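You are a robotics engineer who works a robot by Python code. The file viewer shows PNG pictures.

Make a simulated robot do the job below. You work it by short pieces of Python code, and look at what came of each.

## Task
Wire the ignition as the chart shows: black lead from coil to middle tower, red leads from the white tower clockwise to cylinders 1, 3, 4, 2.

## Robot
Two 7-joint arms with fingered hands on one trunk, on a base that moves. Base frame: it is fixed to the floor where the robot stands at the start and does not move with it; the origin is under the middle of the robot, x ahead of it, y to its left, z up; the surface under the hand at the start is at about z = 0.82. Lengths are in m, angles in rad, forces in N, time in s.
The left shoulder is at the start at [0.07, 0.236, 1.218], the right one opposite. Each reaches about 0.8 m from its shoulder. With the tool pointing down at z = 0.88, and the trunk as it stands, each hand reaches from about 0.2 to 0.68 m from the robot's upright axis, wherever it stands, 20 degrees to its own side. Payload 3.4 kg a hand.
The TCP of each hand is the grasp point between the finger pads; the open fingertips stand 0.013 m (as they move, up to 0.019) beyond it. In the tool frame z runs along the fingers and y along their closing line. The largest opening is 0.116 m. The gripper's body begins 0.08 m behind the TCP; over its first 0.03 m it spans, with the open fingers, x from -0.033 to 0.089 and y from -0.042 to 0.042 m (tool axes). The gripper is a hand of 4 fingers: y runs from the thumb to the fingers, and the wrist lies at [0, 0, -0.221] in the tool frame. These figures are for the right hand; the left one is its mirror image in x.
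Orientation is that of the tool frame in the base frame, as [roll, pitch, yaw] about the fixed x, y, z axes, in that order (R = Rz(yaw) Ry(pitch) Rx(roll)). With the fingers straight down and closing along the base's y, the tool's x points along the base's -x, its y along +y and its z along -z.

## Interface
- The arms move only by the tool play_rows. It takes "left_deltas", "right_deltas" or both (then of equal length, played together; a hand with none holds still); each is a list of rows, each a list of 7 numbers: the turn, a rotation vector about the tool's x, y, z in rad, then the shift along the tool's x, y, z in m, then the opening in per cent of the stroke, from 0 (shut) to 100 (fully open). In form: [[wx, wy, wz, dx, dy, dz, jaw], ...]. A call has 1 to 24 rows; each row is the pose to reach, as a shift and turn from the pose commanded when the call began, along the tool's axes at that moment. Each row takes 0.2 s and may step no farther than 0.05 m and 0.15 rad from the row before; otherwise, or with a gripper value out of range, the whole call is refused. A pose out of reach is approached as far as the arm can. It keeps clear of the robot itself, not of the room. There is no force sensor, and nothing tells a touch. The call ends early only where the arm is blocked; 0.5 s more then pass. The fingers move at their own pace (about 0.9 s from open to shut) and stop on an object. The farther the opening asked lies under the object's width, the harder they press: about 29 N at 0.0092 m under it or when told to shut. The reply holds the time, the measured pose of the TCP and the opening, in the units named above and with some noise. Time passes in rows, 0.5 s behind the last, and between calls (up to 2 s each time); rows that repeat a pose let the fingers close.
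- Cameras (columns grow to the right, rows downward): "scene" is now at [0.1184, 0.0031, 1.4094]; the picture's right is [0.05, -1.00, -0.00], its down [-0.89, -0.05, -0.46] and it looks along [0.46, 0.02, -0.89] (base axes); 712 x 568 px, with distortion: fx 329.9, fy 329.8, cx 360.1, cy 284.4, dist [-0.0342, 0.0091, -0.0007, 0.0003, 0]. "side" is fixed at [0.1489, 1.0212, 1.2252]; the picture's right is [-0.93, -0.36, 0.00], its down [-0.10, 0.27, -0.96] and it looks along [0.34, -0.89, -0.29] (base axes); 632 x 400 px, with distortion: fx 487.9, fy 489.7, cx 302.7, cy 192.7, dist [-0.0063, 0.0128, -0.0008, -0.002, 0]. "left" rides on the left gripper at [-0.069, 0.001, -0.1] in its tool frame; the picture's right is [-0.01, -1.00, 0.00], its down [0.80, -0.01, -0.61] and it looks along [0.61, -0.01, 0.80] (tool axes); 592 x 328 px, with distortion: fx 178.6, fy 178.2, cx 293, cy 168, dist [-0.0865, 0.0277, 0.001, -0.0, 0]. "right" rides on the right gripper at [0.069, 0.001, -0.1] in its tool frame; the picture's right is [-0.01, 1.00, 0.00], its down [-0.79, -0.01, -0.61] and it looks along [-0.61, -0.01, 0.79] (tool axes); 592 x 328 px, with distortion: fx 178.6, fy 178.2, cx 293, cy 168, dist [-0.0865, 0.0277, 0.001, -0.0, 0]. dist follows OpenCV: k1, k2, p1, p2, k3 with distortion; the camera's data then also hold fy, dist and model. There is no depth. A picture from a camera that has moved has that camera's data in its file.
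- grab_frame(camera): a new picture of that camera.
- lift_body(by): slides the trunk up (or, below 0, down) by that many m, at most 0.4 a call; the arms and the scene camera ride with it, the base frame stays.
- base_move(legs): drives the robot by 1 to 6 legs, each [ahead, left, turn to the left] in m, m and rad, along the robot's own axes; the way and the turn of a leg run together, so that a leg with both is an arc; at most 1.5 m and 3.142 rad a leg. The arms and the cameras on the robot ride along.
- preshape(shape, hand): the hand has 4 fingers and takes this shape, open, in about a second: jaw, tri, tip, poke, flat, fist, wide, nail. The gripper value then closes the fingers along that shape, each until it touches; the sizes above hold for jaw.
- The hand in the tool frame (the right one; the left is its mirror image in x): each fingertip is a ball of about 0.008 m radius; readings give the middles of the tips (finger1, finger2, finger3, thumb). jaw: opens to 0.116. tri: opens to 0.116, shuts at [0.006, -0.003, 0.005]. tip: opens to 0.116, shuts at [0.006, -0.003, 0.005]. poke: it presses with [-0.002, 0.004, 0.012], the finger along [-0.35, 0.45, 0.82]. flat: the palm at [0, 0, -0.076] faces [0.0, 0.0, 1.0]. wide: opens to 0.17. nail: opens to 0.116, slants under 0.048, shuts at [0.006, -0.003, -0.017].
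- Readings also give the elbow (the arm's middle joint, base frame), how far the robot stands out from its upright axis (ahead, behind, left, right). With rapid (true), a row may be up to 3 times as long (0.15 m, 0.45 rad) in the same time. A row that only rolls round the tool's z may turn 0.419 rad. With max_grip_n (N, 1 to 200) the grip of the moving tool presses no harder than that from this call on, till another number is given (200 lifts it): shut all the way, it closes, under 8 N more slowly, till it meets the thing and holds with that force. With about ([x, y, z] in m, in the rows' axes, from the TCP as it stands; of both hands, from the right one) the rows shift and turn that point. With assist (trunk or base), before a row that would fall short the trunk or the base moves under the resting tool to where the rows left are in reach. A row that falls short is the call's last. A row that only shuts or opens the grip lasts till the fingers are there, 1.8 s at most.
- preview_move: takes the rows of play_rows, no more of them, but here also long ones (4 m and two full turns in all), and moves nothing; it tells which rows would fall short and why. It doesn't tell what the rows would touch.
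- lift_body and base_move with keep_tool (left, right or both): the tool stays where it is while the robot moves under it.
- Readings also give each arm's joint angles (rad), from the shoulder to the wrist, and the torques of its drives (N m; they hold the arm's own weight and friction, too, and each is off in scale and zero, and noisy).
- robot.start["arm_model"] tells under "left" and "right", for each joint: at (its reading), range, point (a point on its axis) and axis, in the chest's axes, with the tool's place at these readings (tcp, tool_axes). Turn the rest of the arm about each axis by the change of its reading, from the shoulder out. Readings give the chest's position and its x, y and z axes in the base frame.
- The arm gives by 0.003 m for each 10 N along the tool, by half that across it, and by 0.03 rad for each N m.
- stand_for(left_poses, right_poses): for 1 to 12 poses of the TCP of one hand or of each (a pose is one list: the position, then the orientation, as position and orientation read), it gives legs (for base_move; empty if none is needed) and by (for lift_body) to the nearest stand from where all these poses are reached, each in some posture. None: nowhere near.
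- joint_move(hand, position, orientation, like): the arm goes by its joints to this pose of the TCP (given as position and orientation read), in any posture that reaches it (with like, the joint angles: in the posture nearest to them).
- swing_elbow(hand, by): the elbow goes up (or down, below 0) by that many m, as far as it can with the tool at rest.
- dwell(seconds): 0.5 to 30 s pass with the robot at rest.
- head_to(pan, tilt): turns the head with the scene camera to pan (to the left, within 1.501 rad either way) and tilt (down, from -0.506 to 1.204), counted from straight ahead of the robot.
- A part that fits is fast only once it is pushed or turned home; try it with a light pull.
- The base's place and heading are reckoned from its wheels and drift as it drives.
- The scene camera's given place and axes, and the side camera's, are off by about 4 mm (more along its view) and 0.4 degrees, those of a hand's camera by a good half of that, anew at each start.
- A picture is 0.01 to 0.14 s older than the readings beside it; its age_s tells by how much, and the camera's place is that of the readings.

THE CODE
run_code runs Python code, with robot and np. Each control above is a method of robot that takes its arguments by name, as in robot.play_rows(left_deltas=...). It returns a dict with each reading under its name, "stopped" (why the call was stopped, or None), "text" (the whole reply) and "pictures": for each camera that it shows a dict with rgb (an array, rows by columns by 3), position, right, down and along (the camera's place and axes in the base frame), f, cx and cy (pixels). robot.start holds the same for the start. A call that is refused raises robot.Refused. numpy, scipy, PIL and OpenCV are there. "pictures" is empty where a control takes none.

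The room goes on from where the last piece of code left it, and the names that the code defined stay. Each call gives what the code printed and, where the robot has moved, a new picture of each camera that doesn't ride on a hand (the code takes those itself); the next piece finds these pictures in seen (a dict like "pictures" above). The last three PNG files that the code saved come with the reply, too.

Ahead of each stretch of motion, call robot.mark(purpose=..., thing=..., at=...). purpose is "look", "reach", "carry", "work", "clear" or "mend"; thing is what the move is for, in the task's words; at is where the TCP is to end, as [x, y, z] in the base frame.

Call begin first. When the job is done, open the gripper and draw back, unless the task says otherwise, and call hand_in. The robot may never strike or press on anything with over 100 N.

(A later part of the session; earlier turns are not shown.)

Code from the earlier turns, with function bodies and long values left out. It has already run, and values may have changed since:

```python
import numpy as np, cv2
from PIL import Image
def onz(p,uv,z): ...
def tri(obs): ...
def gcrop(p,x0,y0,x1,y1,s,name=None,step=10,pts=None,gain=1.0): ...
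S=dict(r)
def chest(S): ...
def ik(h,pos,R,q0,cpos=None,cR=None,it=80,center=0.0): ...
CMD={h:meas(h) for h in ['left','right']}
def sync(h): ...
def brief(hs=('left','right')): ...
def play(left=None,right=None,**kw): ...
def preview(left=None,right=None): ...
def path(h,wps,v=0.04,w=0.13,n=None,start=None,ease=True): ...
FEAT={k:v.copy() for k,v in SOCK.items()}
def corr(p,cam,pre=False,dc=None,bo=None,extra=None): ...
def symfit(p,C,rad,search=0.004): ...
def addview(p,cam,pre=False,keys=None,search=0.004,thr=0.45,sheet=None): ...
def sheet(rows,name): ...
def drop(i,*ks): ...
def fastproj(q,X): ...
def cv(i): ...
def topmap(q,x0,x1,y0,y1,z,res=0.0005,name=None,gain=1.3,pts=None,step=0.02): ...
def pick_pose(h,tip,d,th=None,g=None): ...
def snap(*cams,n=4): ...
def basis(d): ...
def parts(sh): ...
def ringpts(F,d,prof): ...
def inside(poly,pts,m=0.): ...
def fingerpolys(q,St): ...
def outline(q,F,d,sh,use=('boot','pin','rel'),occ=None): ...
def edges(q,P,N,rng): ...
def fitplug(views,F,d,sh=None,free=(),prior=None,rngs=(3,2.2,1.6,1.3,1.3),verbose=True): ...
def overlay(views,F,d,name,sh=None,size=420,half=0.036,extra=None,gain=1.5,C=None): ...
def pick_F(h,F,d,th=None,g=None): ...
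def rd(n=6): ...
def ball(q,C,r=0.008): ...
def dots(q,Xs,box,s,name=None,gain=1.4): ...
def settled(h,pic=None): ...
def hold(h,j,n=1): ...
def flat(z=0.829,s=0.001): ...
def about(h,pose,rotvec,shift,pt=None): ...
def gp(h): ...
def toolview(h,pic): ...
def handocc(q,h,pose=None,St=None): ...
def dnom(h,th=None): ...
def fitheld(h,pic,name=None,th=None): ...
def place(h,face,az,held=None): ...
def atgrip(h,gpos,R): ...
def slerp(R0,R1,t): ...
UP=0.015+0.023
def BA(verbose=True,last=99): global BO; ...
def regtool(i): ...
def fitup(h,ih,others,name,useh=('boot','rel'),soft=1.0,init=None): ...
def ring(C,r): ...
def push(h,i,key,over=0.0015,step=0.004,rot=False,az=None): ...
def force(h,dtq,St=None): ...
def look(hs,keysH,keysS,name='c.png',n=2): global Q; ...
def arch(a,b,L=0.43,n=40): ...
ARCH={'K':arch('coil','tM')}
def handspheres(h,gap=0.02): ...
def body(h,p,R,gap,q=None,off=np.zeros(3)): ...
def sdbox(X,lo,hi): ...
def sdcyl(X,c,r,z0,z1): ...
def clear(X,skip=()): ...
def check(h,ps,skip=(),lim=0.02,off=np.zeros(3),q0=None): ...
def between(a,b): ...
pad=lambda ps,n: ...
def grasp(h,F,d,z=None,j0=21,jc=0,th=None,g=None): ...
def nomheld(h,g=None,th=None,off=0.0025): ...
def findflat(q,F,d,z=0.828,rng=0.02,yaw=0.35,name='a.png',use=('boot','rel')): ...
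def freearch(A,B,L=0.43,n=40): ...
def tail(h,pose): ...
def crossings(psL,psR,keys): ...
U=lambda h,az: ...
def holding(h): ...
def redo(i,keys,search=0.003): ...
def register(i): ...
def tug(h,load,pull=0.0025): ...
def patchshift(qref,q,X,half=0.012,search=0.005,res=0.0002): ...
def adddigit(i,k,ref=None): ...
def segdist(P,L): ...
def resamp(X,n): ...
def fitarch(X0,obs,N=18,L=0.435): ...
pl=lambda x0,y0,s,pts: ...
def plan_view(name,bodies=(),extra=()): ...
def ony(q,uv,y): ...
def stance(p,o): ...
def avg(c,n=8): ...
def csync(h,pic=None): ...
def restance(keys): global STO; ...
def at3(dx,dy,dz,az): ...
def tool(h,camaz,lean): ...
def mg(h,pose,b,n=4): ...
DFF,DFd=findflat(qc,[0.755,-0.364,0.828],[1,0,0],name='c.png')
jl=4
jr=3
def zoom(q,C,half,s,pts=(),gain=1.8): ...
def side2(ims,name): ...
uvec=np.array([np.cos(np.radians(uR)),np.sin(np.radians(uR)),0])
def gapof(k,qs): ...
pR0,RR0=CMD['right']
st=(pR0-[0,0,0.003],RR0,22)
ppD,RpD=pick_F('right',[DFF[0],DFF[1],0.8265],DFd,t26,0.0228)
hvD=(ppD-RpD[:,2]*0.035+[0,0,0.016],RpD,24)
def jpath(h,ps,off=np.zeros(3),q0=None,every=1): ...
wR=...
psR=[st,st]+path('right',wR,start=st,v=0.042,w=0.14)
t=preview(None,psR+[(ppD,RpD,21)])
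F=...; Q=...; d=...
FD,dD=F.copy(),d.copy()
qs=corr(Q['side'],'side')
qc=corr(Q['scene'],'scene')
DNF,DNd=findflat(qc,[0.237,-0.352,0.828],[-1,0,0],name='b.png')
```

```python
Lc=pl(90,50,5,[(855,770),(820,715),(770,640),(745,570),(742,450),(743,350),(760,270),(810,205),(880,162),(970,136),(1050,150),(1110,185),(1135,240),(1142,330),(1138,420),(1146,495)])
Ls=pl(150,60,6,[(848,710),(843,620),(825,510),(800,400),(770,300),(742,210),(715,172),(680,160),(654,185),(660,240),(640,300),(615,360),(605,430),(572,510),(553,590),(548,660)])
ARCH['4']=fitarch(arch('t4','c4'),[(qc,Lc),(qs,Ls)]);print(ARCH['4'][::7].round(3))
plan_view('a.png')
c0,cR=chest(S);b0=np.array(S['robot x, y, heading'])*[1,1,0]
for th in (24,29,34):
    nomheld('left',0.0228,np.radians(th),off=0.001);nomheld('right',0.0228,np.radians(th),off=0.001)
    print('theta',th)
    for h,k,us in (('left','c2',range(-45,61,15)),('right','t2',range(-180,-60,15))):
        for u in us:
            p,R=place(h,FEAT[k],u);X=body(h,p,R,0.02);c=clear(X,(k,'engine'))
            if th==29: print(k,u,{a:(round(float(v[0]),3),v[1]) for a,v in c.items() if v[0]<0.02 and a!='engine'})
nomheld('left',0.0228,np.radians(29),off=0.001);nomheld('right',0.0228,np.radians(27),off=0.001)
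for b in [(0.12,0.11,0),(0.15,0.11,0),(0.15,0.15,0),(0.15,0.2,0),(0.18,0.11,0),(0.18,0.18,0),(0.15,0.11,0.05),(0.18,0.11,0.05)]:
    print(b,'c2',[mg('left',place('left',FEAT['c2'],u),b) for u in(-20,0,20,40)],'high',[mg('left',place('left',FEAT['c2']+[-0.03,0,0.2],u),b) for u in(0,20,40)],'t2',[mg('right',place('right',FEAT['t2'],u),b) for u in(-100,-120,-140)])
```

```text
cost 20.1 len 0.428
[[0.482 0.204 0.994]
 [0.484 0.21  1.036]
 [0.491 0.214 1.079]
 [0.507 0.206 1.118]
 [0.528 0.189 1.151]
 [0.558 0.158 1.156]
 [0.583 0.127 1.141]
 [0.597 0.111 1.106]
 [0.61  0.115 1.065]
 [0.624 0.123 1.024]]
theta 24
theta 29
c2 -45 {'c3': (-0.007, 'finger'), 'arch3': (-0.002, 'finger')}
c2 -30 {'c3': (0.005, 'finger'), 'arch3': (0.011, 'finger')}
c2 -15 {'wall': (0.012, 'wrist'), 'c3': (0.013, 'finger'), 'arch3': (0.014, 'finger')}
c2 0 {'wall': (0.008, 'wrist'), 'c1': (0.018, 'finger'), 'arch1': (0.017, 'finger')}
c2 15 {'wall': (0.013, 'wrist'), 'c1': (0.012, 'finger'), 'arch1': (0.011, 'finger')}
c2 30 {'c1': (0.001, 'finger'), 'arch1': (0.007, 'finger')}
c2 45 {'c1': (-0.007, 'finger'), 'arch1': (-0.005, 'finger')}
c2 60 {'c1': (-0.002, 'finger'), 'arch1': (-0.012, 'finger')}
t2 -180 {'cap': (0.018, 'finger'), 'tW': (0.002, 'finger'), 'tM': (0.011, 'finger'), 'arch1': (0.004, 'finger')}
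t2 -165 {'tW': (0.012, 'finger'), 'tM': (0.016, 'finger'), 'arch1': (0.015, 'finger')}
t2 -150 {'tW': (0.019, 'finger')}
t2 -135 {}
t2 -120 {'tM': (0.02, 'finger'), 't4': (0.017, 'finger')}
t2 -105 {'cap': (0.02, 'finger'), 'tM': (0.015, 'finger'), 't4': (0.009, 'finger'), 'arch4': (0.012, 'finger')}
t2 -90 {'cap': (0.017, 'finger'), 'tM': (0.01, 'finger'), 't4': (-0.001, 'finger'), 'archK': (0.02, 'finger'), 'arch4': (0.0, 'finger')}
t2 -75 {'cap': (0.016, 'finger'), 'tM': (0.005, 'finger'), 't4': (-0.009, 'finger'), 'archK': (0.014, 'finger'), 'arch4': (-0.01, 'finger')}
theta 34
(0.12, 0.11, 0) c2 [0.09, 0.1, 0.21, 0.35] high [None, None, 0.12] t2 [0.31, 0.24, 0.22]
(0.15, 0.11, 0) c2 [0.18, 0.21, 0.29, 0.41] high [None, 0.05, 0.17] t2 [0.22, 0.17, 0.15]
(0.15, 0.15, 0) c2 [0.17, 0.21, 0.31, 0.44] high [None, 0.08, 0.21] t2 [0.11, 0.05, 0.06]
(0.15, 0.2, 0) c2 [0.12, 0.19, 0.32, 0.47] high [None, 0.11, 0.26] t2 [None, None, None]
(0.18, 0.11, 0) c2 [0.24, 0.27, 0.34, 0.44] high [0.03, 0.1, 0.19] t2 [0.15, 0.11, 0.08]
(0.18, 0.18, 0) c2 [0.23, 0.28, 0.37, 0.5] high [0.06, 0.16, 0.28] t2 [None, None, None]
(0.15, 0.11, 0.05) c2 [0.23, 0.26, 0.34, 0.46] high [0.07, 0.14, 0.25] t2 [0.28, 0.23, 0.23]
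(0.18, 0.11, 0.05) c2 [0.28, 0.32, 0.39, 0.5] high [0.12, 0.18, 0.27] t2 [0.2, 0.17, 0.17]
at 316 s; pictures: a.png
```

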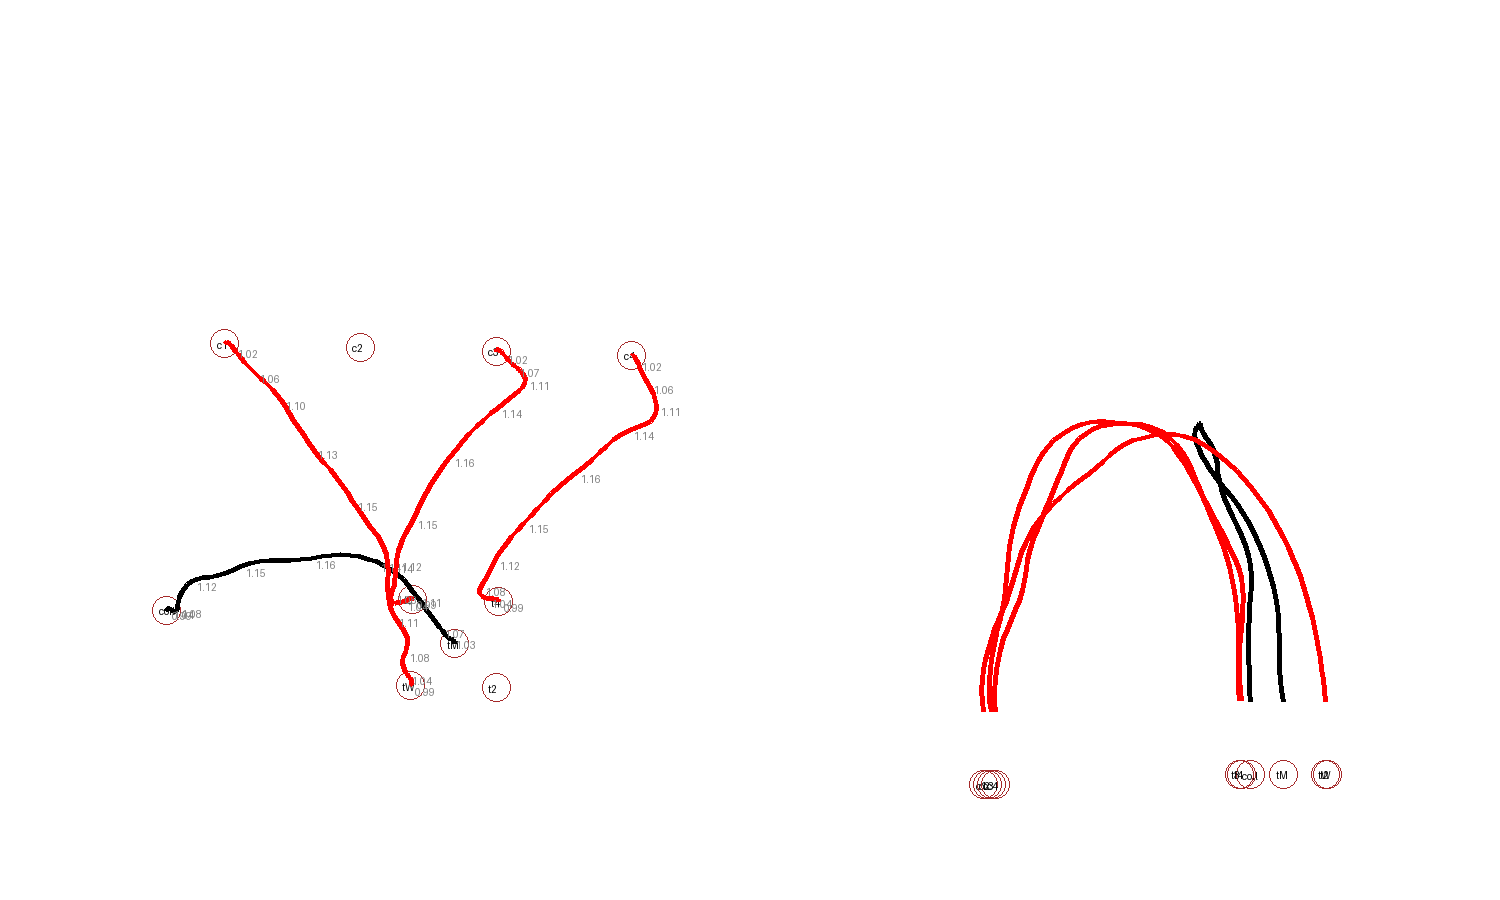

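```python
print('chart',tri([(qc,(293.5,37)),(qs,(137.5,123))]),tri([(qc,(195,33)),(qs,(61.5,138))]))
csync('right');t26=np.radians(26.5);nomheld('right',0.0228,t26)
ppD,RpD=pick_F('right',[FD[0],FD[1],0.8262],dD,t26,0.0228)
LAY=np.array([0.314,0.22,0.8285]);LAYd=np.array([np.cos(np.radians(87)),np.sin(np.radians(87)),0])
ppL,RpL=pick_F('right',LAY,LAYd,t26,0.0228)
def relay(start):
    wps=[(*atgrip('right',[0.715,-0.355,0.865],tool('right',1,-60)),jr),(*atgrip('right',[0.665,-0.16,0.93],tool('right',27,-48)),jr),(*atgrip('right',[0.525,0.0,0.95],tool('right',55,-45)),jr),
     (*atgrip('right',[0.38,0.10,0.92],tool('right',76,-50)),jr),(*atgrip('right',[0.32,0.168,0.862],tool('right',85,-60)),jr),(ppL,RpL,jr)]
    return path('right',wps,start=start,v=0.036)
ps=relay((ppD,RpD,jr));print(len(ps))
full=[(ppD-RpD[:,2]*0.016,RpD,21),(ppD,RpD,21)]+ps
check('right',full,lim=0.03);print(preview(None,full))
qe=jpath('right',full,every=2)
N=np.array([0.282,-0.355])
for p_ in ps:
    A=tail('right',p_);Lh=np.sqrt(0.423**2-(A[2]-0.828)**2);v=A[:2]-N;sl=Lh-np.linalg.norm(v)
    if sl<0: N=A[:2]-v/np.linalg.norm(v)*Lh
    print(N.round(3),round(sl,3),end='; ')
```

```text
chart (array([0.8358, 0.188 , 1.0745]), [array([-0.1, -0.3]), array([0.1, 0.2])]) (array([0.8397, 0.3831, 1.0757]), [array([0.1, 0.2]), array([-0.1, -0.2])])
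23
right 25 rows; margin 0.16 {'table': (-0.001, 'finger', 1), 'plate': (0.016, 'finger', 24)}
every row is in reach
right fingertips at the last pose, as now bent (base frame): [[0.335, 0.216, 0.865], [0.334, 0.199, 0.831], [0.29, 0.201, 0.831], [0.291, 0.218, 0.865]]
0 [ 0.712 -0.368  0.853] [ 0.47  0.51 -0.31  1.05 -2.62  0.33 -1.49] err 0.0 m 0.24 reach 0.529 elb [ 0.22 -0.34  1.01]
2 [ 0.722 -0.359  0.877] [ 0.54  0.55 -0.37  1.08 -2.54  0.44 -1.51] err 0.0 m 0.32 reach 0.525 elb [ 0.23 -0.35  1.03]
4 [ 0.711 -0.319  0.907] [ 0.66  0.76 -0.71  1.26 -2.39  0.51 -1.33] err 0.0 m 0.47 reach 0.501 elb [ 0.23 -0.39  1.07]
6 [ 0.698 -0.252  0.929] [ 0.86  0.84 -1.01  1.39 -2.29  0.58 -1.25] err 0.0 m 0.58 reach 0.48 elb [ 0.24 -0.4   1.1 ]
8 [ 0.68  -0.178  0.944] [ 1.06  0.82 -1.25  1.48 -2.17  0.64 -1.23] err 0.0 m 0.7 reach 0.466 elb [ 0.27 -0.4   1.13]
10 [ 0.65  -0.115  0.954] [ 1.16  0.8  -1.37  1.58 -2.07  0.67 -1.28] err 0.0 m 0.79 reach 0.449 elb [ 0.28 -0.39  1.14]
12 [ 0.599 -0.054  0.963] [ 1.18  0.79 -1.4   1.74 -2.05  0.72 -1.3 ] err 0.0 m 0.78 reach 0.418 elb [ 0.28 -0.39  1.14]
14 [0.539 0.001 0.967] [ 1.18  0.76 -1.42  1.88 -2.05  0.77 -1.32] err 0.0 m 0.63 reach 0.388 elb [ 0.28 -0.38  1.14]
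16 [0.478 0.045 0.962] [ 1.11  0.73 -1.42  2.01 -2.11  0.77 -1.34] err 0.0 m 0.51 reach 0.36 elb [ 0.28 -0.38  1.12]
18 [0.415 0.084 0.949] [ 0.98  0.68 -1.4   2.1  -2.21  0.77 -1.38] err 0.0 m 0.41 reach 0.338 elb [ 0.28 -0.37  1.1 ]
20 [0.365 0.122 0.929] [ 0.81  0.6  -1.37  2.11 -2.3   0.75 -1.48] err 0.0 m 0.41 reach 0.337 elb [ 0.26 -0.35  1.06]
22 [0.326 0.162 0.893] [ 0.57  0.49 -1.33  2.   -2.34  0.64 -1.73] err 0.0 m 0.51 reach 0.362 elb [ 0.22 -0.32  1.01]
24 [0.312 0.201 0.848] [ 0.56  0.37 -1.44  1.75 -2.19  0.41 -1.97] err 0.0 m 0.67 reach 0.414 elb [ 0.22 -0.29  1.  ]
[ 0.282 -0.355] 0.009; [ 0.282 -0.355] 0.013; [ 0.282 -0.355] 0.015; [ 0.282 -0.355] 0.016; [ 0.282 -0.355] 0.014; [ 0.282 -0.355] 0.01; [ 0.282 -0.355] 0.004; [ 0.282 -0.355] -0.0; [ 0.284 -0.354] -0.002; [ 0.284 -0.354] 0.0; [ 0.284 -0.354] 0.001; [ 0.284 -0.354] -0.0; [ 0.285 -0.352] -0.003; [ 0.287 -0.349] -0.004; [ 0.288 -0.347] -0.002; [ 0.289 -0.344] -0.003; [ 0.291 -0.338] -0.006; [ 0.293 -0.328] -0.01; [ 0.295 -0.315] -0.013; [ 0.296 -0.301] -0.014; [ 0.297 -0.285] -0.016; [ 0.298 -0.267] -0.018; [ 0.299 -0.247] -0.02;
at 316 s; pictures: scene, side
```

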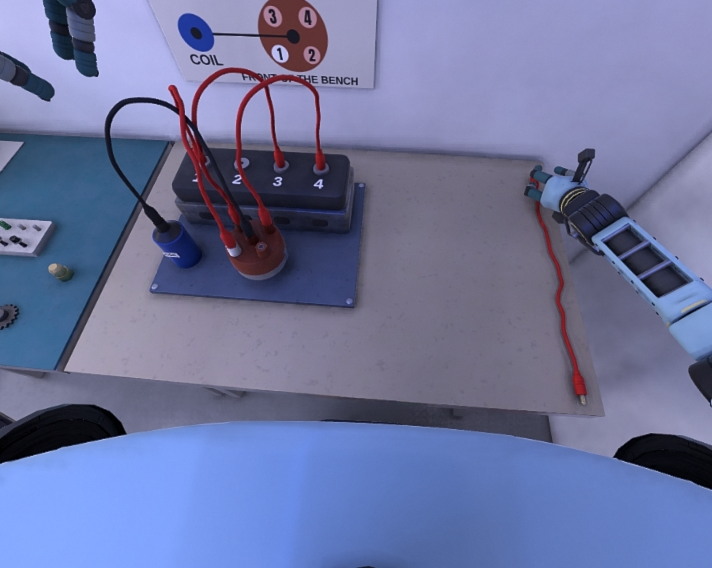

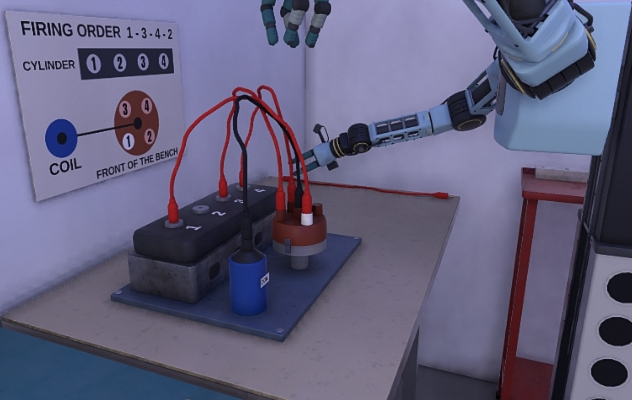

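```python
robot.mark(purpose='reach',thing='red lead for cylinder 2, far plug',at=[float(x) for x in ppD])
r=grasp('right',FD,dD,jc=3,z=0.8266,th=t26,g=0.0215)
pg=avg('right',1)
Image.fromarray(np.uint8(np.clip(pg['rgb'][70:260,180:410]*1.3,0,255))).resize((920,760),Image.LANCZOS).save('b.png')
print(holding('right'))
```

```text
right p [ 0.7276 -0.3666  0.8474] err mm [0.1 2.2 1.6] rot [-0.005  0.003 -0.002] gap 0.0095 q [0.663, 0.635, -0.75, 0.93, -2.789, 0.223, -0.967] elb [0.2365, -0.3631, 1.0494]
t 322.3 chest [0.014, 0.0194, 1.2188] stopped None
[[0.0184, 0.0048, 0.0013], [-0.019, 0.013, 0.0045], [-0.0187, -0.0133, 0.0044], [0.0184, -0.0049, 0.001]] [-4.8 -0.2  2.4]
True
at 324 s; pictures: scene, side, b.png
```

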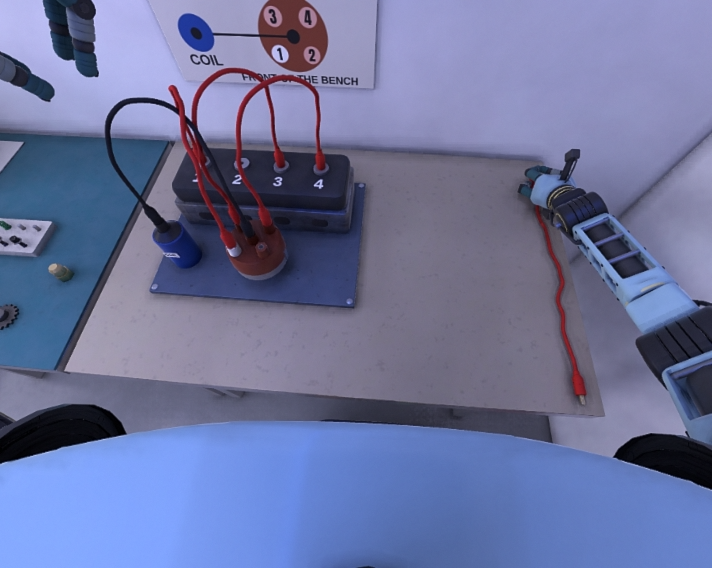

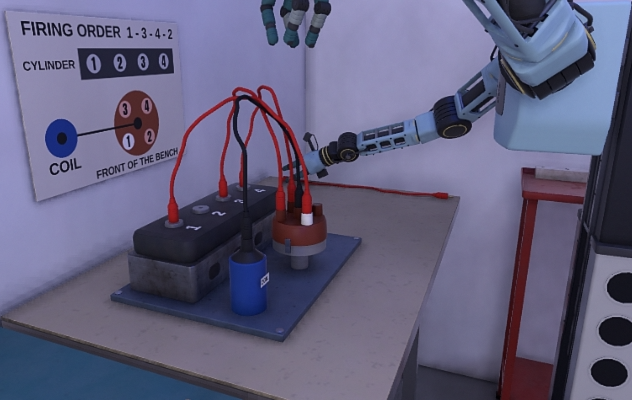

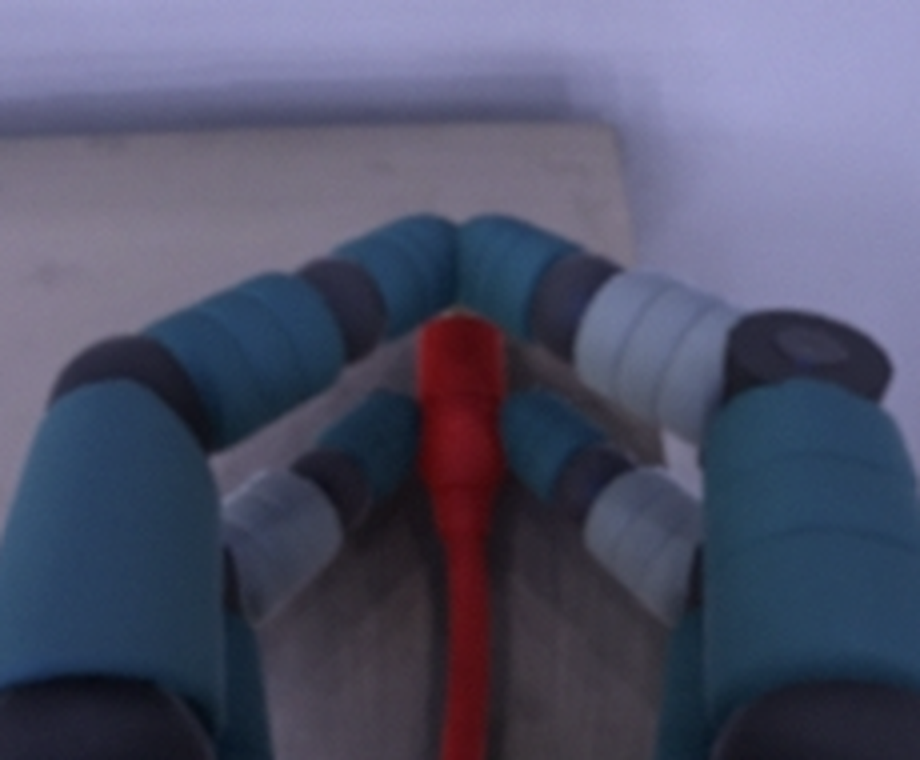

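```python
LAY[2]=0.829;ppL,RpL=pick_F('right',LAY,LAYd,t26,0.0215)
wps=[(*atgrip('right',[0.727,-0.355,0.865],tool('right',1,-60)),jr),(*atgrip('right',[0.712,-0.255,0.908],tool('right',14,-53)),jr),(*atgrip('right',[0.668,-0.155,0.933],tool('right',27,-48)),jr),(*atgrip('right',[0.525,0.0,0.95],tool('right',55,-45)),jr),
     (*atgrip('right',[0.38,0.10,0.92],tool('right',76,-50)),jr),(*atgrip('right',[0.32,0.168,0.862],tool('right',85,-60)),jr),(*atgrip('right',[0.3135,0.193,0.837],tool('right',87,-63)),jr),(ppL,RpL,jr)]
ps=path('right',wps,v=0.036);print(len(ps))
t=preview(None,ps);print(t[:50])
if t.startswith('every row'):
    robot.mark(purpose='carry',thing='red lead for cylinder 2, round to where both hands reach it',at=[float(x) for x in ppL])
    r=play(right=ps);brief(['right'])
    pg=avg('right',1)
    Image.fromarray(np.uint8(np.clip(pg['rgb']*1.2,0,255))).resize((1184,656),Image.LANCZOS).save('b.png')
```

```text
23
every row is in reach
right fingertips at the last
right p [0.3111 0.2061 0.8509] err mm [-1.1  3.7  2.7] rot [0.001 0.003 0.003] gap 0.0095 q [0.7, 0.368, -1.587, 1.763, -2.299, 0.319, -1.724] elb [0.2517, -0.2878, 1.0149]
t 331.4 chest [0.0117, 0.0205, 1.2176] stopped None
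at 332 s; pictures: scene, side, b.png
```

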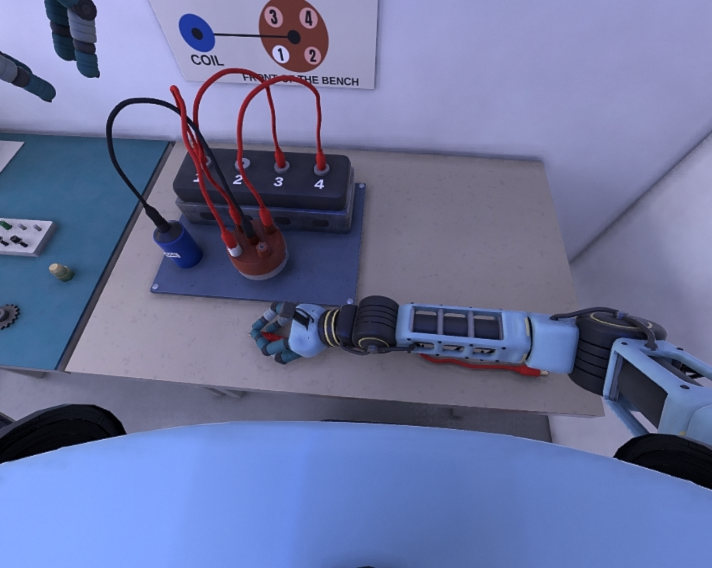

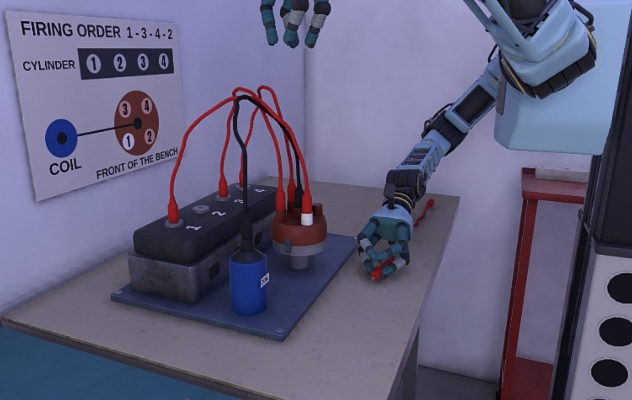

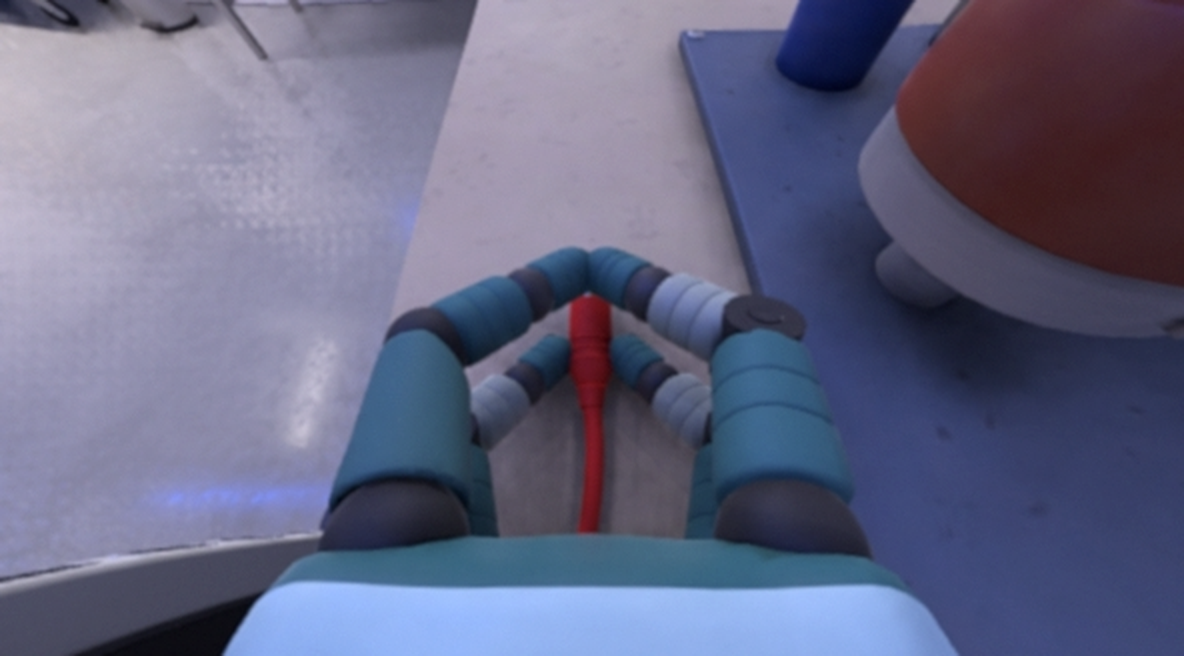

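```python
Qs=snap('scene',n=1);qc=corr(Qs['scene'],'scene')
g_=onz(qc,(541,373),0.828);print(g_)
DRF,DRd=findflat(qc,g_,[np.cos(np.radians(-100)),np.sin(np.radians(-100)),0],rng=0.012,name='a.png');print(DRF,DRd)
azR=np.degrees(np.arctan2(DRd[1],DRd[0]))
pR0,RR0=CMD['right'];st=(pR0-[0,0,0.0025],RR0,24)
wR=[(st[0]-RR0[:,2]*0.025+[0,0,0.02],RR0,24),(*atgrip('right',[0.335,0.10,0.925],tool('right',78,-42)),24),(*atgrip('right',[0.39,-0.08,0.985],tool('right',20,-14)),24),(*atgrip('right',[0.35,-0.25,0.97],tool('right',azR+5,-15)),24)]
psR=[(st[0],RR0,jr),st]+path('right',wR,start=st,v=0.042,w=0.14)
t27=np.radians(27)
DLF=np.array([0.313,0.222,0.828]);DLd=LAYd
pp,Rp=pick_F('left',[DLF[0],DLF[1],0.8258],DLd,t27,0.0228)
hv=(pp-Rp[:,2]*0.035+[0,0,0.015],Rp,24)
wps=[(*atgrip('left',[0.365,0.25,1.09],tool('left',72,-12)),24),(*atgrip('left',[0.32,0.19,0.94],tool('left',85,-43)),24),hv]
pl_=path('left',wps,v=0.042)
psL=hold('left',24,len(psR)-len(pl_)+1)+pl_
n=max(len(psL),len(psR));print(n)
a=check('left',pad(psL,n),lim=0.03);b=check('right',pad(psR,n));between(a,b)
print(preview(pad(psL,n),pad(psR,n)));qe=jpath('right',psR,every=3)
```

```text
[ 0.2728 -0.2909  0.828 ]
F [ 0.2728 -0.2839  0.828 ] d [-0.1805 -0.9836  0.    ] sd [0.49 0.72 0.2  0.02 0.01] rms 0.75 {}
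[ 0.2728 -0.2839  0.828 ] [-0.1805 -0.9836  0.    ]
31
left 31 rows; margin 0.04 {'table': (0.029, 'finger', 30)}
right 31 rows; margin 0.16 {'table': (-0.001, 'finger', 1), 'plate': (0.013, 'finger', 1)}
arms apart [0.32 0.32 0.31 0.29 0.27 0.26 0.26 0.26 0.26 0.27 0.28 0.3  0.31 0.32 0.32 0.33 0.34 0.35 0.36 0.35 0.33 0.32 0.3  0.27 0.23 0.19 0.16 0.15 0.14 0.14 0.13]
right hand would fall short: row 23 (row 23: joint 4 at its end (1 is at the shoulder); short by 0.022 m and 5.725 rad; another posture of the arm reaches the last pose; with assist the robot looks for a place from which the rows are in reach)
left fingertips at the last pose, as now bent (base frame): [[0.288, 0.186, 0.89], [0.289, 0.169, 0.856], [0.331, 0.166, 0.856], [0.332, 0.184, 0.89]]
right fingertips at the last pose, as now bent (base frame): [[0.344, -0.282, 0.986], [0.339, -0.245, 0.974], [0.365, -0.248, 0.974], [0.354, -0.283, 0.986]]
0 [0.312 0.202 0.846] [ 0.61  0.37 -1.49  1.75 -2.19  0.37 -1.91] err 0.0 m 0.67 reach 0.416 elb [ 0.23 -0.29  1.  ]
3 [0.314 0.162 0.897] [ 0.54  0.49 -1.31  2.03 -2.33  0.68 -1.75] err 0.0 m 0.48 reach 0.354 elb [ 0.22 -0.32  1.  ]
6 [0.34  0.101 0.946] [ 0.95  0.58 -1.41  2.24 -2.28  1.04 -1.27] err 0.0 m 0.28 reach 0.305 elb [ 0.28 -0.34  1.08]
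9 [0.371 0.032 0.973] [ 1.27  0.71 -1.51  2.32 -2.12  1.16 -0.86] err 0.0 m 0.19 reach 0.284 elb [ 0.3  -0.37  1.15]
12 [ 0.399 -0.038  0.991] [ 1.53  0.79 -1.6   2.29 -1.89  1.3  -0.59] err 0.0 m 0.22 reach 0.292 elb [ 0.29 -0.39  1.21]
15 [ 0.406 -0.096  0.994] [ 1.67  0.84 -1.7   2.28 -1.79  1.42 -0.28] err 0.0 m 0.24 reach 0.296 elb [ 0.28 -0.4   1.23]
18 [ 0.404 -0.147  0.994] [ 1.7   0.95 -1.73  2.32 -1.8   1.5   0.08] err 0.0 m 0.2 reach 0.286 elb [ 0.26 -0.42  1.24]
21 [ 0.398 -0.191  0.993] [ 1.71  1.04 -1.76  2.32 -1.79  1.58  0.4 ] err 0.0 m 0.19 reach 0.284 elb [ 0.24 -0.44  1.24]
24 [ 0.386 -0.227  0.989] [ 1.71  1.12 -1.77  2.32 -1.77  1.65  0.71] err 0.0 m 0.19 reach 0.284 elb [ 0.22 -0.45  1.23]
27 [ 0.367 -0.253  0.984] [ 1.68  1.19 -1.76  2.33 -1.74  1.7   1.  ] err 0.0 m 0.18 reach 0.282 elb [ 0.21 -0.46  1.23]
29 [ 0.349 -0.267  0.98 ] [ 1.64  1.25 -1.73  2.35 -1.72  1.73  1.19] err 0.0 m 0.16 reach 0.277 elb [ 0.19 -0.47  1.22]
at 336 s; pictures: scene, side, a.png
```

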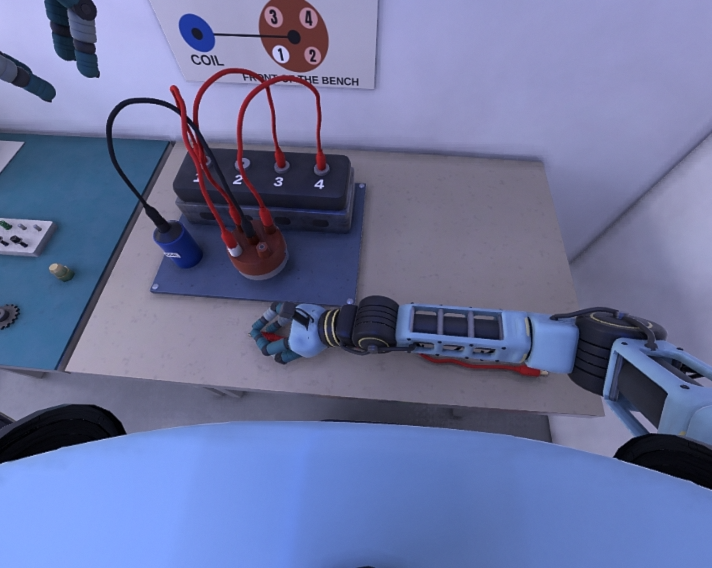

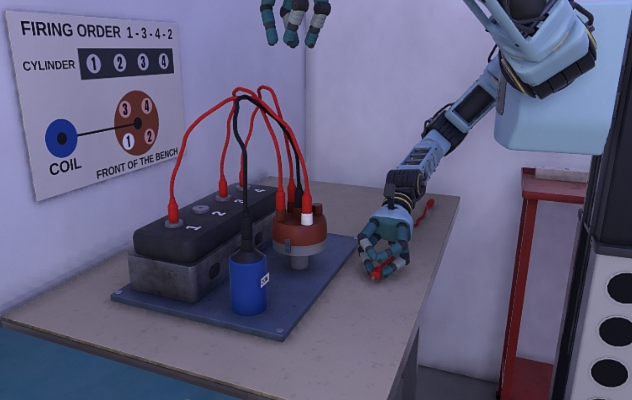

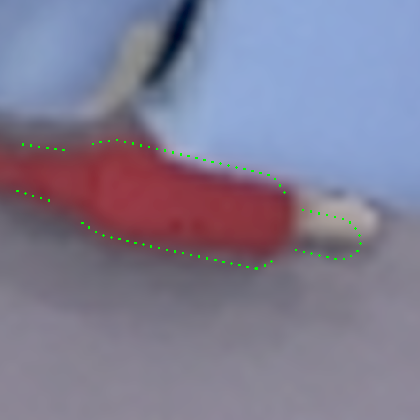

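```python
for az,y in ((-100,-0.287),(-95,-0.27),(-90,-0.26)):
    print(az,mg('right',pick_F('right',[0.275,y,0.8274],[np.cos(np.radians(az)),np.sin(np.radians(az)),0],t26,0.0228),b0))
print('left',mg('left',(pp,Rp),b0),mg('left',hv,b0))
t=preview(None,psR[:20]);print(t[:40])
if t.startswith('every row'):
    robot.mark(purpose='clear',thing='red lead for cylinder 2, laid in front',at=[float(x) for x in psR[11][0]])
    r=play(right=psR[:12]);brief(['right'])
    Qs=snap('scene',n=3);qc=corr(Qs['scene'],'scene')
    DLF,DLd=findflat(qc,[0.313,0.222,0.828],LAYd,rng=0.018,name='a.png');print(DLF,DLd)
```

```text
-100 0.1
-95 0.12
-90 0.15
left 0.12 0.11
every row is in reach
right fingertips a
right p [ 0.3929 -0.0105  0.9893] err mm [1.5 4.5 2.9] rot [-0.003  0.001 -0.004] gap 0.0274 q [1.0, 0.668, -1.145, 2.309, -2.129, 1.559, -0.806] elb [0.2829, -0.3642, 1.1052]
t 342.6 chest [0.012, 0.0202, 1.2176] stopped None
F [0.3154 0.2228 0.828 ] d [0.063  0.998  0.0001] sd [0.33 0.64 0.2  0.01 0.01] rms 0.47 {}
[0.3154 0.2228 0.828 ] [0.063  0.998  0.0001]
at 343 s; pictures: scene, side, a.png
```

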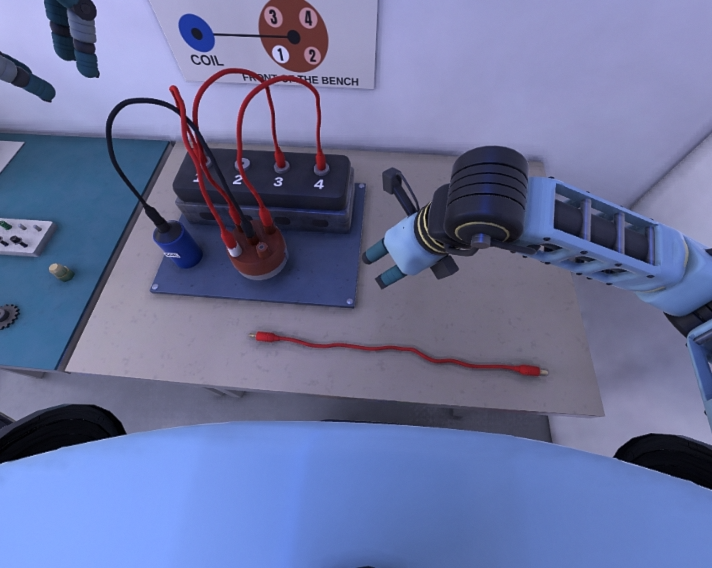

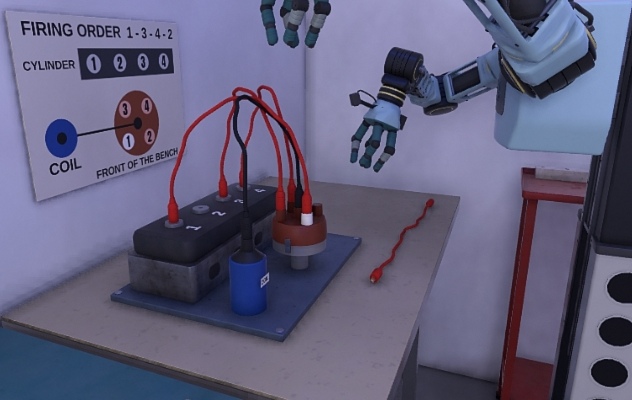

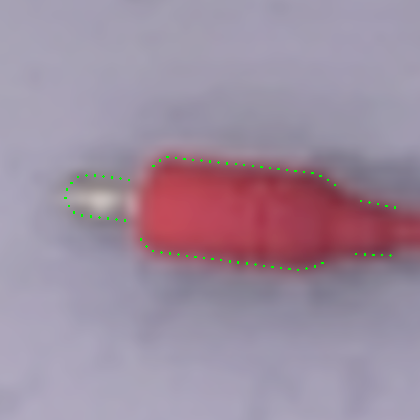

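```python
DRF,DRd=findflat(qc,DRF,DRd,rng=0.009,name=None);print(DRF,DRd)
pp,Rp=pick_F('left',[DLF[0],DLF[1],0.8258],DLd,t27,0.0228)
hv=(pp-Rp[:,2]*0.035+[0,0,0.015],Rp,24);wps[-1]=hv
pl_=path('left',wps,v=0.042)
pR=psR[12:]
pL=hold('left',24,max(0,len(pR)-len(pl_)))+pl_
n=max(len(pL),len(pR));a=check('left',pad(pL,n),lim=0.03);b=check('right',pad(pR,n));between(a,b)
t=preview(pad(pL,n),pad(pR,n));print(t[:200])
if t.startswith('every row'):
    robot.mark(purpose='reach',thing='red lead for cylinder 2, left plug',at=[float(x) for x in pp])
    r=play(left=pL,right=pR);brief()
    Q=snap('left',n=3)
    F,d=findflat(corr(Q['left'],'left'),DLF,DLd,rng=0.009,yaw=0.15)
    print(F,d,DLF)
    Image.fromarray(np.uint8(np.clip(Q['left']['rgb'],0,255))).resize((1184,656),Image.LANCZOS).save('b.png')
```

```text
F [ 0.276  -0.2863  0.828 ] d [-0.101  -0.9949  0.0001] sd [0.28 0.55 0.2  0.01 0.01] rms 0.31 {}
[ 0.276  -0.2863  0.828 ] [-0.101  -0.9949  0.0001]
left 18 rows; margin 0.04 {'table': (0.029, 'finger', 17)}
right 18 rows; margin 0.16 {}
arms apart [0.31 0.32 0.32 0.33 0.34 0.35 0.34 0.33 0.31 0.29 0.26 0.22 0.18 0.16 0.15 0.14 0.13 0.13]
every row is in reach
left fingertips at the last pose, as now bent (base frame): [[0.29, 0.187, 0.89], [0.29, 0.17, 0.856], [0.332, 0.167, 0.856], [0.334, 0.184, 0.89]]
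right fingertips at the last p
left p [0.3115 0.1729 0.8748] err mm [-0.4  0.3 -0.9] rot [ 0.002 -0.002 -0.001] gap 0.0271 q [1.593, -0.223, -2.398, 1.684, -1.388, 1.815, 1.782] elb [0.3445, 0.1752, 1.2045]
right p [ 0.3503 -0.2637  0.9825] err mm [1.  3.2 2.7] rot [-0.004  0.003  0.002] gap 0.0274 q [1.049, 1.204, -1.1, 2.363, -1.813, 1.93, 1.18] elb [0.1942, -0.4648, 1.1653]
t 347.7 chest [0.0132, 0.0181, 1.2172] stopped None
F [0.3145 0.2234 0.8281] d [ 0.0651  0.9979 -0.0002] sd [0.12 0.29 0.26 0.01 0.01] rms 0.33 {}
[0.3145 0.2234 0.8281] [ 0.0651  0.9979 -0.0002] [0.3154 0.2228 0.828 ]
at 348 s; pictures: scene, side, a.png, b.png
```

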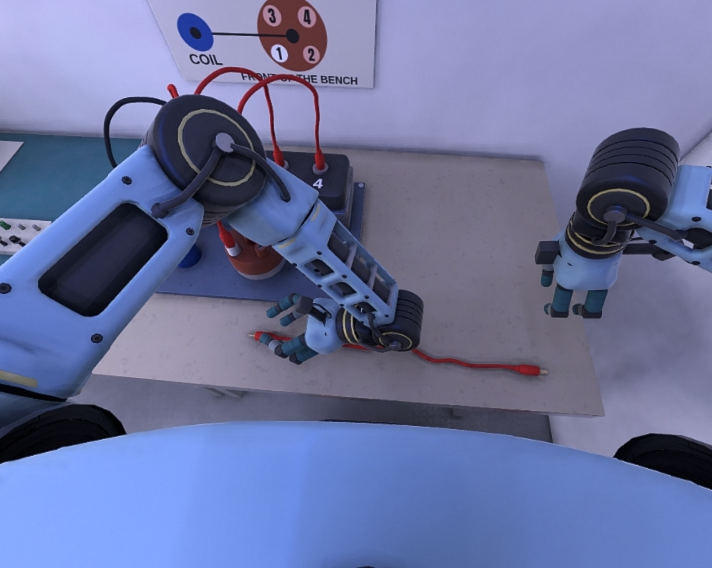

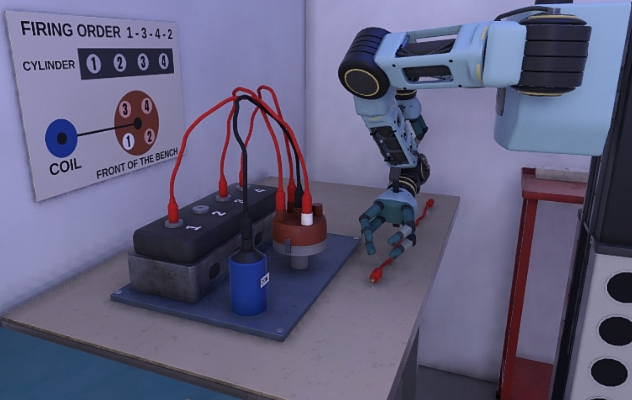

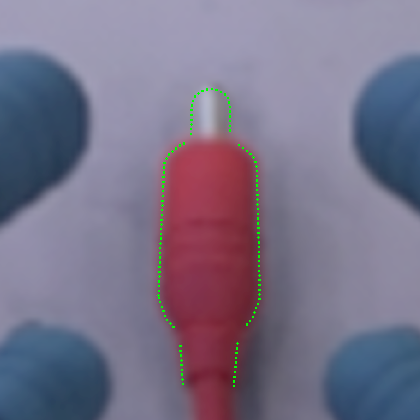

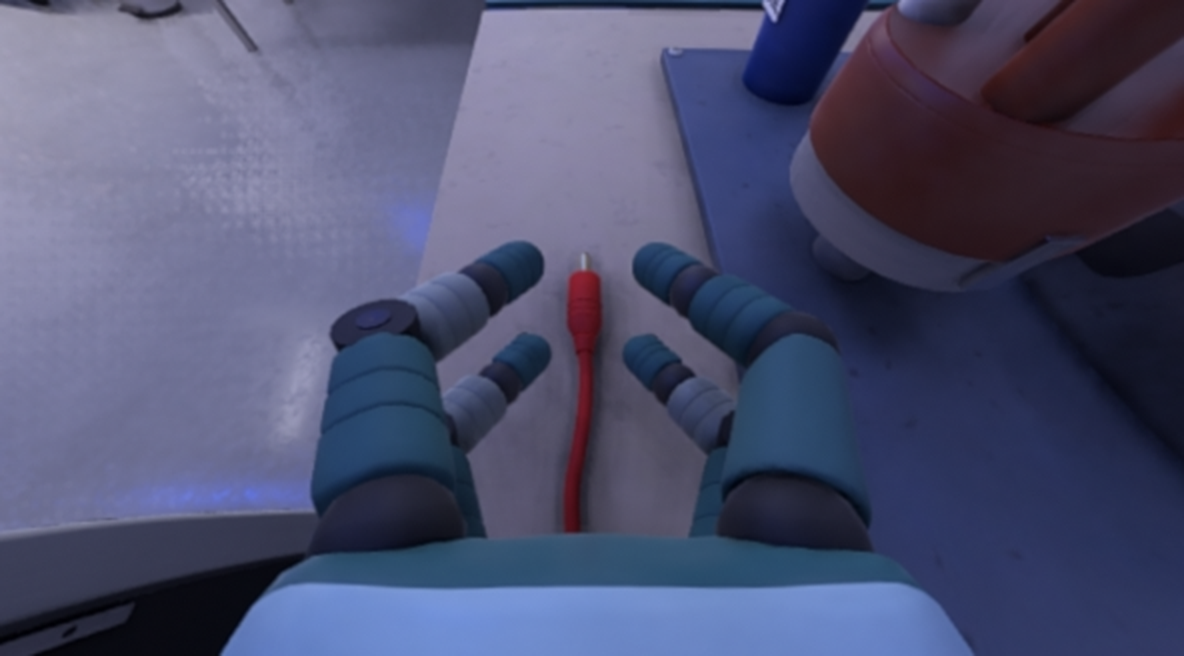

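```python
FL,dL=F.copy(),d.copy()
nomheld('left',0.0228,t27,off=0.001);nomheld('right',0.0228,t26,off=0.001)
pp,Rp=pick_F('left',[FL[0],FL[1],0.8258],dL,t27,0.0228)
axL=np.cross([0,0,1.],dL)
L1=about('left',(pp,Rp),axL*np.radians(50),[0.003,-0.008,0.065])
ppR,RpR=pick_F('right',[DRF[0],DRF[1]+0.02,0.8258],DRd,t26,0.0228);axR=np.cross([0,0,1.],DRd)
uT=-128
def carry2(sL,sR):
    hR=place('right',FEAT['t2']+[0,0,UP],uT)
    wr=[(*about('right',sR[:2],axR*np.radians(8),[0.002,0.006,0.025]),jr),(*about('right',sR[:2],axR*np.radians(45),[0.06,0.075,0.10]),jr),(*atgrip('right',[0.385,0.0,0.99],tool('right',-108,12)),jr),(*atgrip('right',[0.41,0.15,1.025],U('right',-124)),jr),(*hR,jr)]
    wl=[(*atgrip('left',[0.318,0.205,0.95],tool('left',88,-10)),jl),(*atgrip('left',[0.315,0.29,1.05],tool('left',98,-7)),jl),(*atgrip('left',[0.325,0.37,1.14],tool('left',105,-10)),jl)]
    pR=path('right',wr,start=sR,v=0.033,w=0.125);pL=path('left',wl,start=sL,n=len(pR));return pL,pR,hR
pL,pR,hR=carry2((*L1,jl),(ppR,RpR,jr));print(len(pL),len(pR))
qL=ik('left',*L1,[1.881,0.604,-2.227,2.334,-1.719,1.255,1.672],*chest(S))[0];qR=ik('right',ppR,RpR,[1.499,0.33,-2.454,1.939,-1.798,1.861,1.801],*chest(S))[0]
a=check('left',pL,lim=0.04,q0=qL);b=check('right',pR,lim=0.03,q0=qR);between(a,b);crossings(pL,pR,['1','K'])
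jpath('left',pL,q0=qL,every=4);jpath('right',pR,q0=qR,every=3)
plan_view('a.png',[a[-1],b[-1]],[freearch(tail('left',pL[-1]),tail('right',pR[-1]))])
```

```text
19 19
left 19 rows; margin -0.06 {'cap': (0.033, 'finger', 0)}
right 19 rows; margin 0.18 {'table': (0.018, 'finger', 0), 'tM': (0.029, 'finger', 18), 'archK': (0.028, 'finger', 18), 'arch4': (0.028, 'finger', 18)}
arms apart [0.14 0.15 0.16 0.18 0.19 0.21 0.23 0.24 0.24 0.25 0.25 0.24 0.23 0.21 0.2  0.19 0.18 0.17 0.15]
span, height over ['1', 'K'] [[0.41, None, None], [0.4, None, None], [0.4, None, None], [0.39, None, None], [0.38, None, None], [0.38, None, None], [0.37, None, None], [0.36, None, None], [0.35, None, None], [0.33, None, None], [0.31, None, None], [0.29, None, None], [0.28, None, None], [0.26, None, None], [0.24, None, None], [0.23, None, None], [0.22, None, None], [0.22, None, None], [0.22, None, None]]
0 [0.317 0.211 0.915] [ 1.62  0.9  -1.96  2.39 -1.84  1.52  1.46] err 0.0 m 0.12 reach 0.267 elb [0.27 0.45 1.22]
4 [0.318 0.229 0.972] [ 1.67  1.08 -1.78  2.46 -1.67  1.62  1.37] err 0.0 m 0.05 reach 0.248 elb [0.23 0.48 1.23]
8 [0.314 0.275 1.025] [ 1.75  1.32 -1.63  2.5  -1.5   1.73  1.25] err 0.0 m 0.01 reach 0.239 elb [0.17 0.51 1.23]
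12 [0.313 0.326 1.079] [ 1.74  1.49 -1.41  2.43 -1.37  1.89  1.12] err 0.0 m 0.08 reach 0.255 elb [0.13 0.53 1.23]
16 [0.317 0.368 1.127] [ 1.83  1.52 -1.34  2.3  -1.31  2.01  1.04] err 0.024 m 0.0 reach 0.288 elb [0.12 0.53 1.23]
18 [0.32  0.387 1.148] [ 1.98  1.51 -1.44  2.23 -1.3   2.01  1.01] err 0.061 m 0.0 reach 0.307 elb [0.12 0.53 1.24]
0 [ 0.28  -0.245  0.864] [ 1.55  0.29 -2.39  2.02 -1.65  1.8   1.91] err 0.0 m 0.17 reach 0.357 elb [ 0.35 -0.28  1.19]
3 [ 0.302 -0.225  0.904] [ 1.71  0.59 -2.22  2.25 -1.71  1.71  1.77] err 0.0 m 0.27 reach 0.303 elb [ 0.32 -0.35  1.23]
6 [ 0.339 -0.181  0.939] [ 1.69  0.84 -1.94  2.29 -1.7   1.61  1.56] err 0.0 m 0.23 reach 0.292 elb [ 0.28 -0.4   1.23]
9 [ 0.367 -0.088  0.973] [ 1.67  0.76 -1.74  2.21 -1.59  1.44  1.69] err 0.0 m 0.3 reach 0.311 elb [ 0.3  -0.39  1.23]
12 [0.385 0.017 1.   ] [ 1.63  0.57 -1.63  2.12 -1.65  1.27  1.95] err 0.0 m 0.4 reach 0.334 elb [ 0.33 -0.34  1.23]
15 [0.396 0.11  1.02 ] [ 1.61  0.31 -1.59  1.98 -1.81  1.22  2.27] err 0.0 m 0.54 reach 0.366 elb [ 0.35 -0.27  1.23]
18 [0.42  0.189 1.006] [ 1.54  0.02 -1.59  1.67 -1.93  1.22  2.37] err 0.0 m 0.42 reach 0.432 elb [ 0.35 -0.19  1.21]
at 348 s; pictures: a.png
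```

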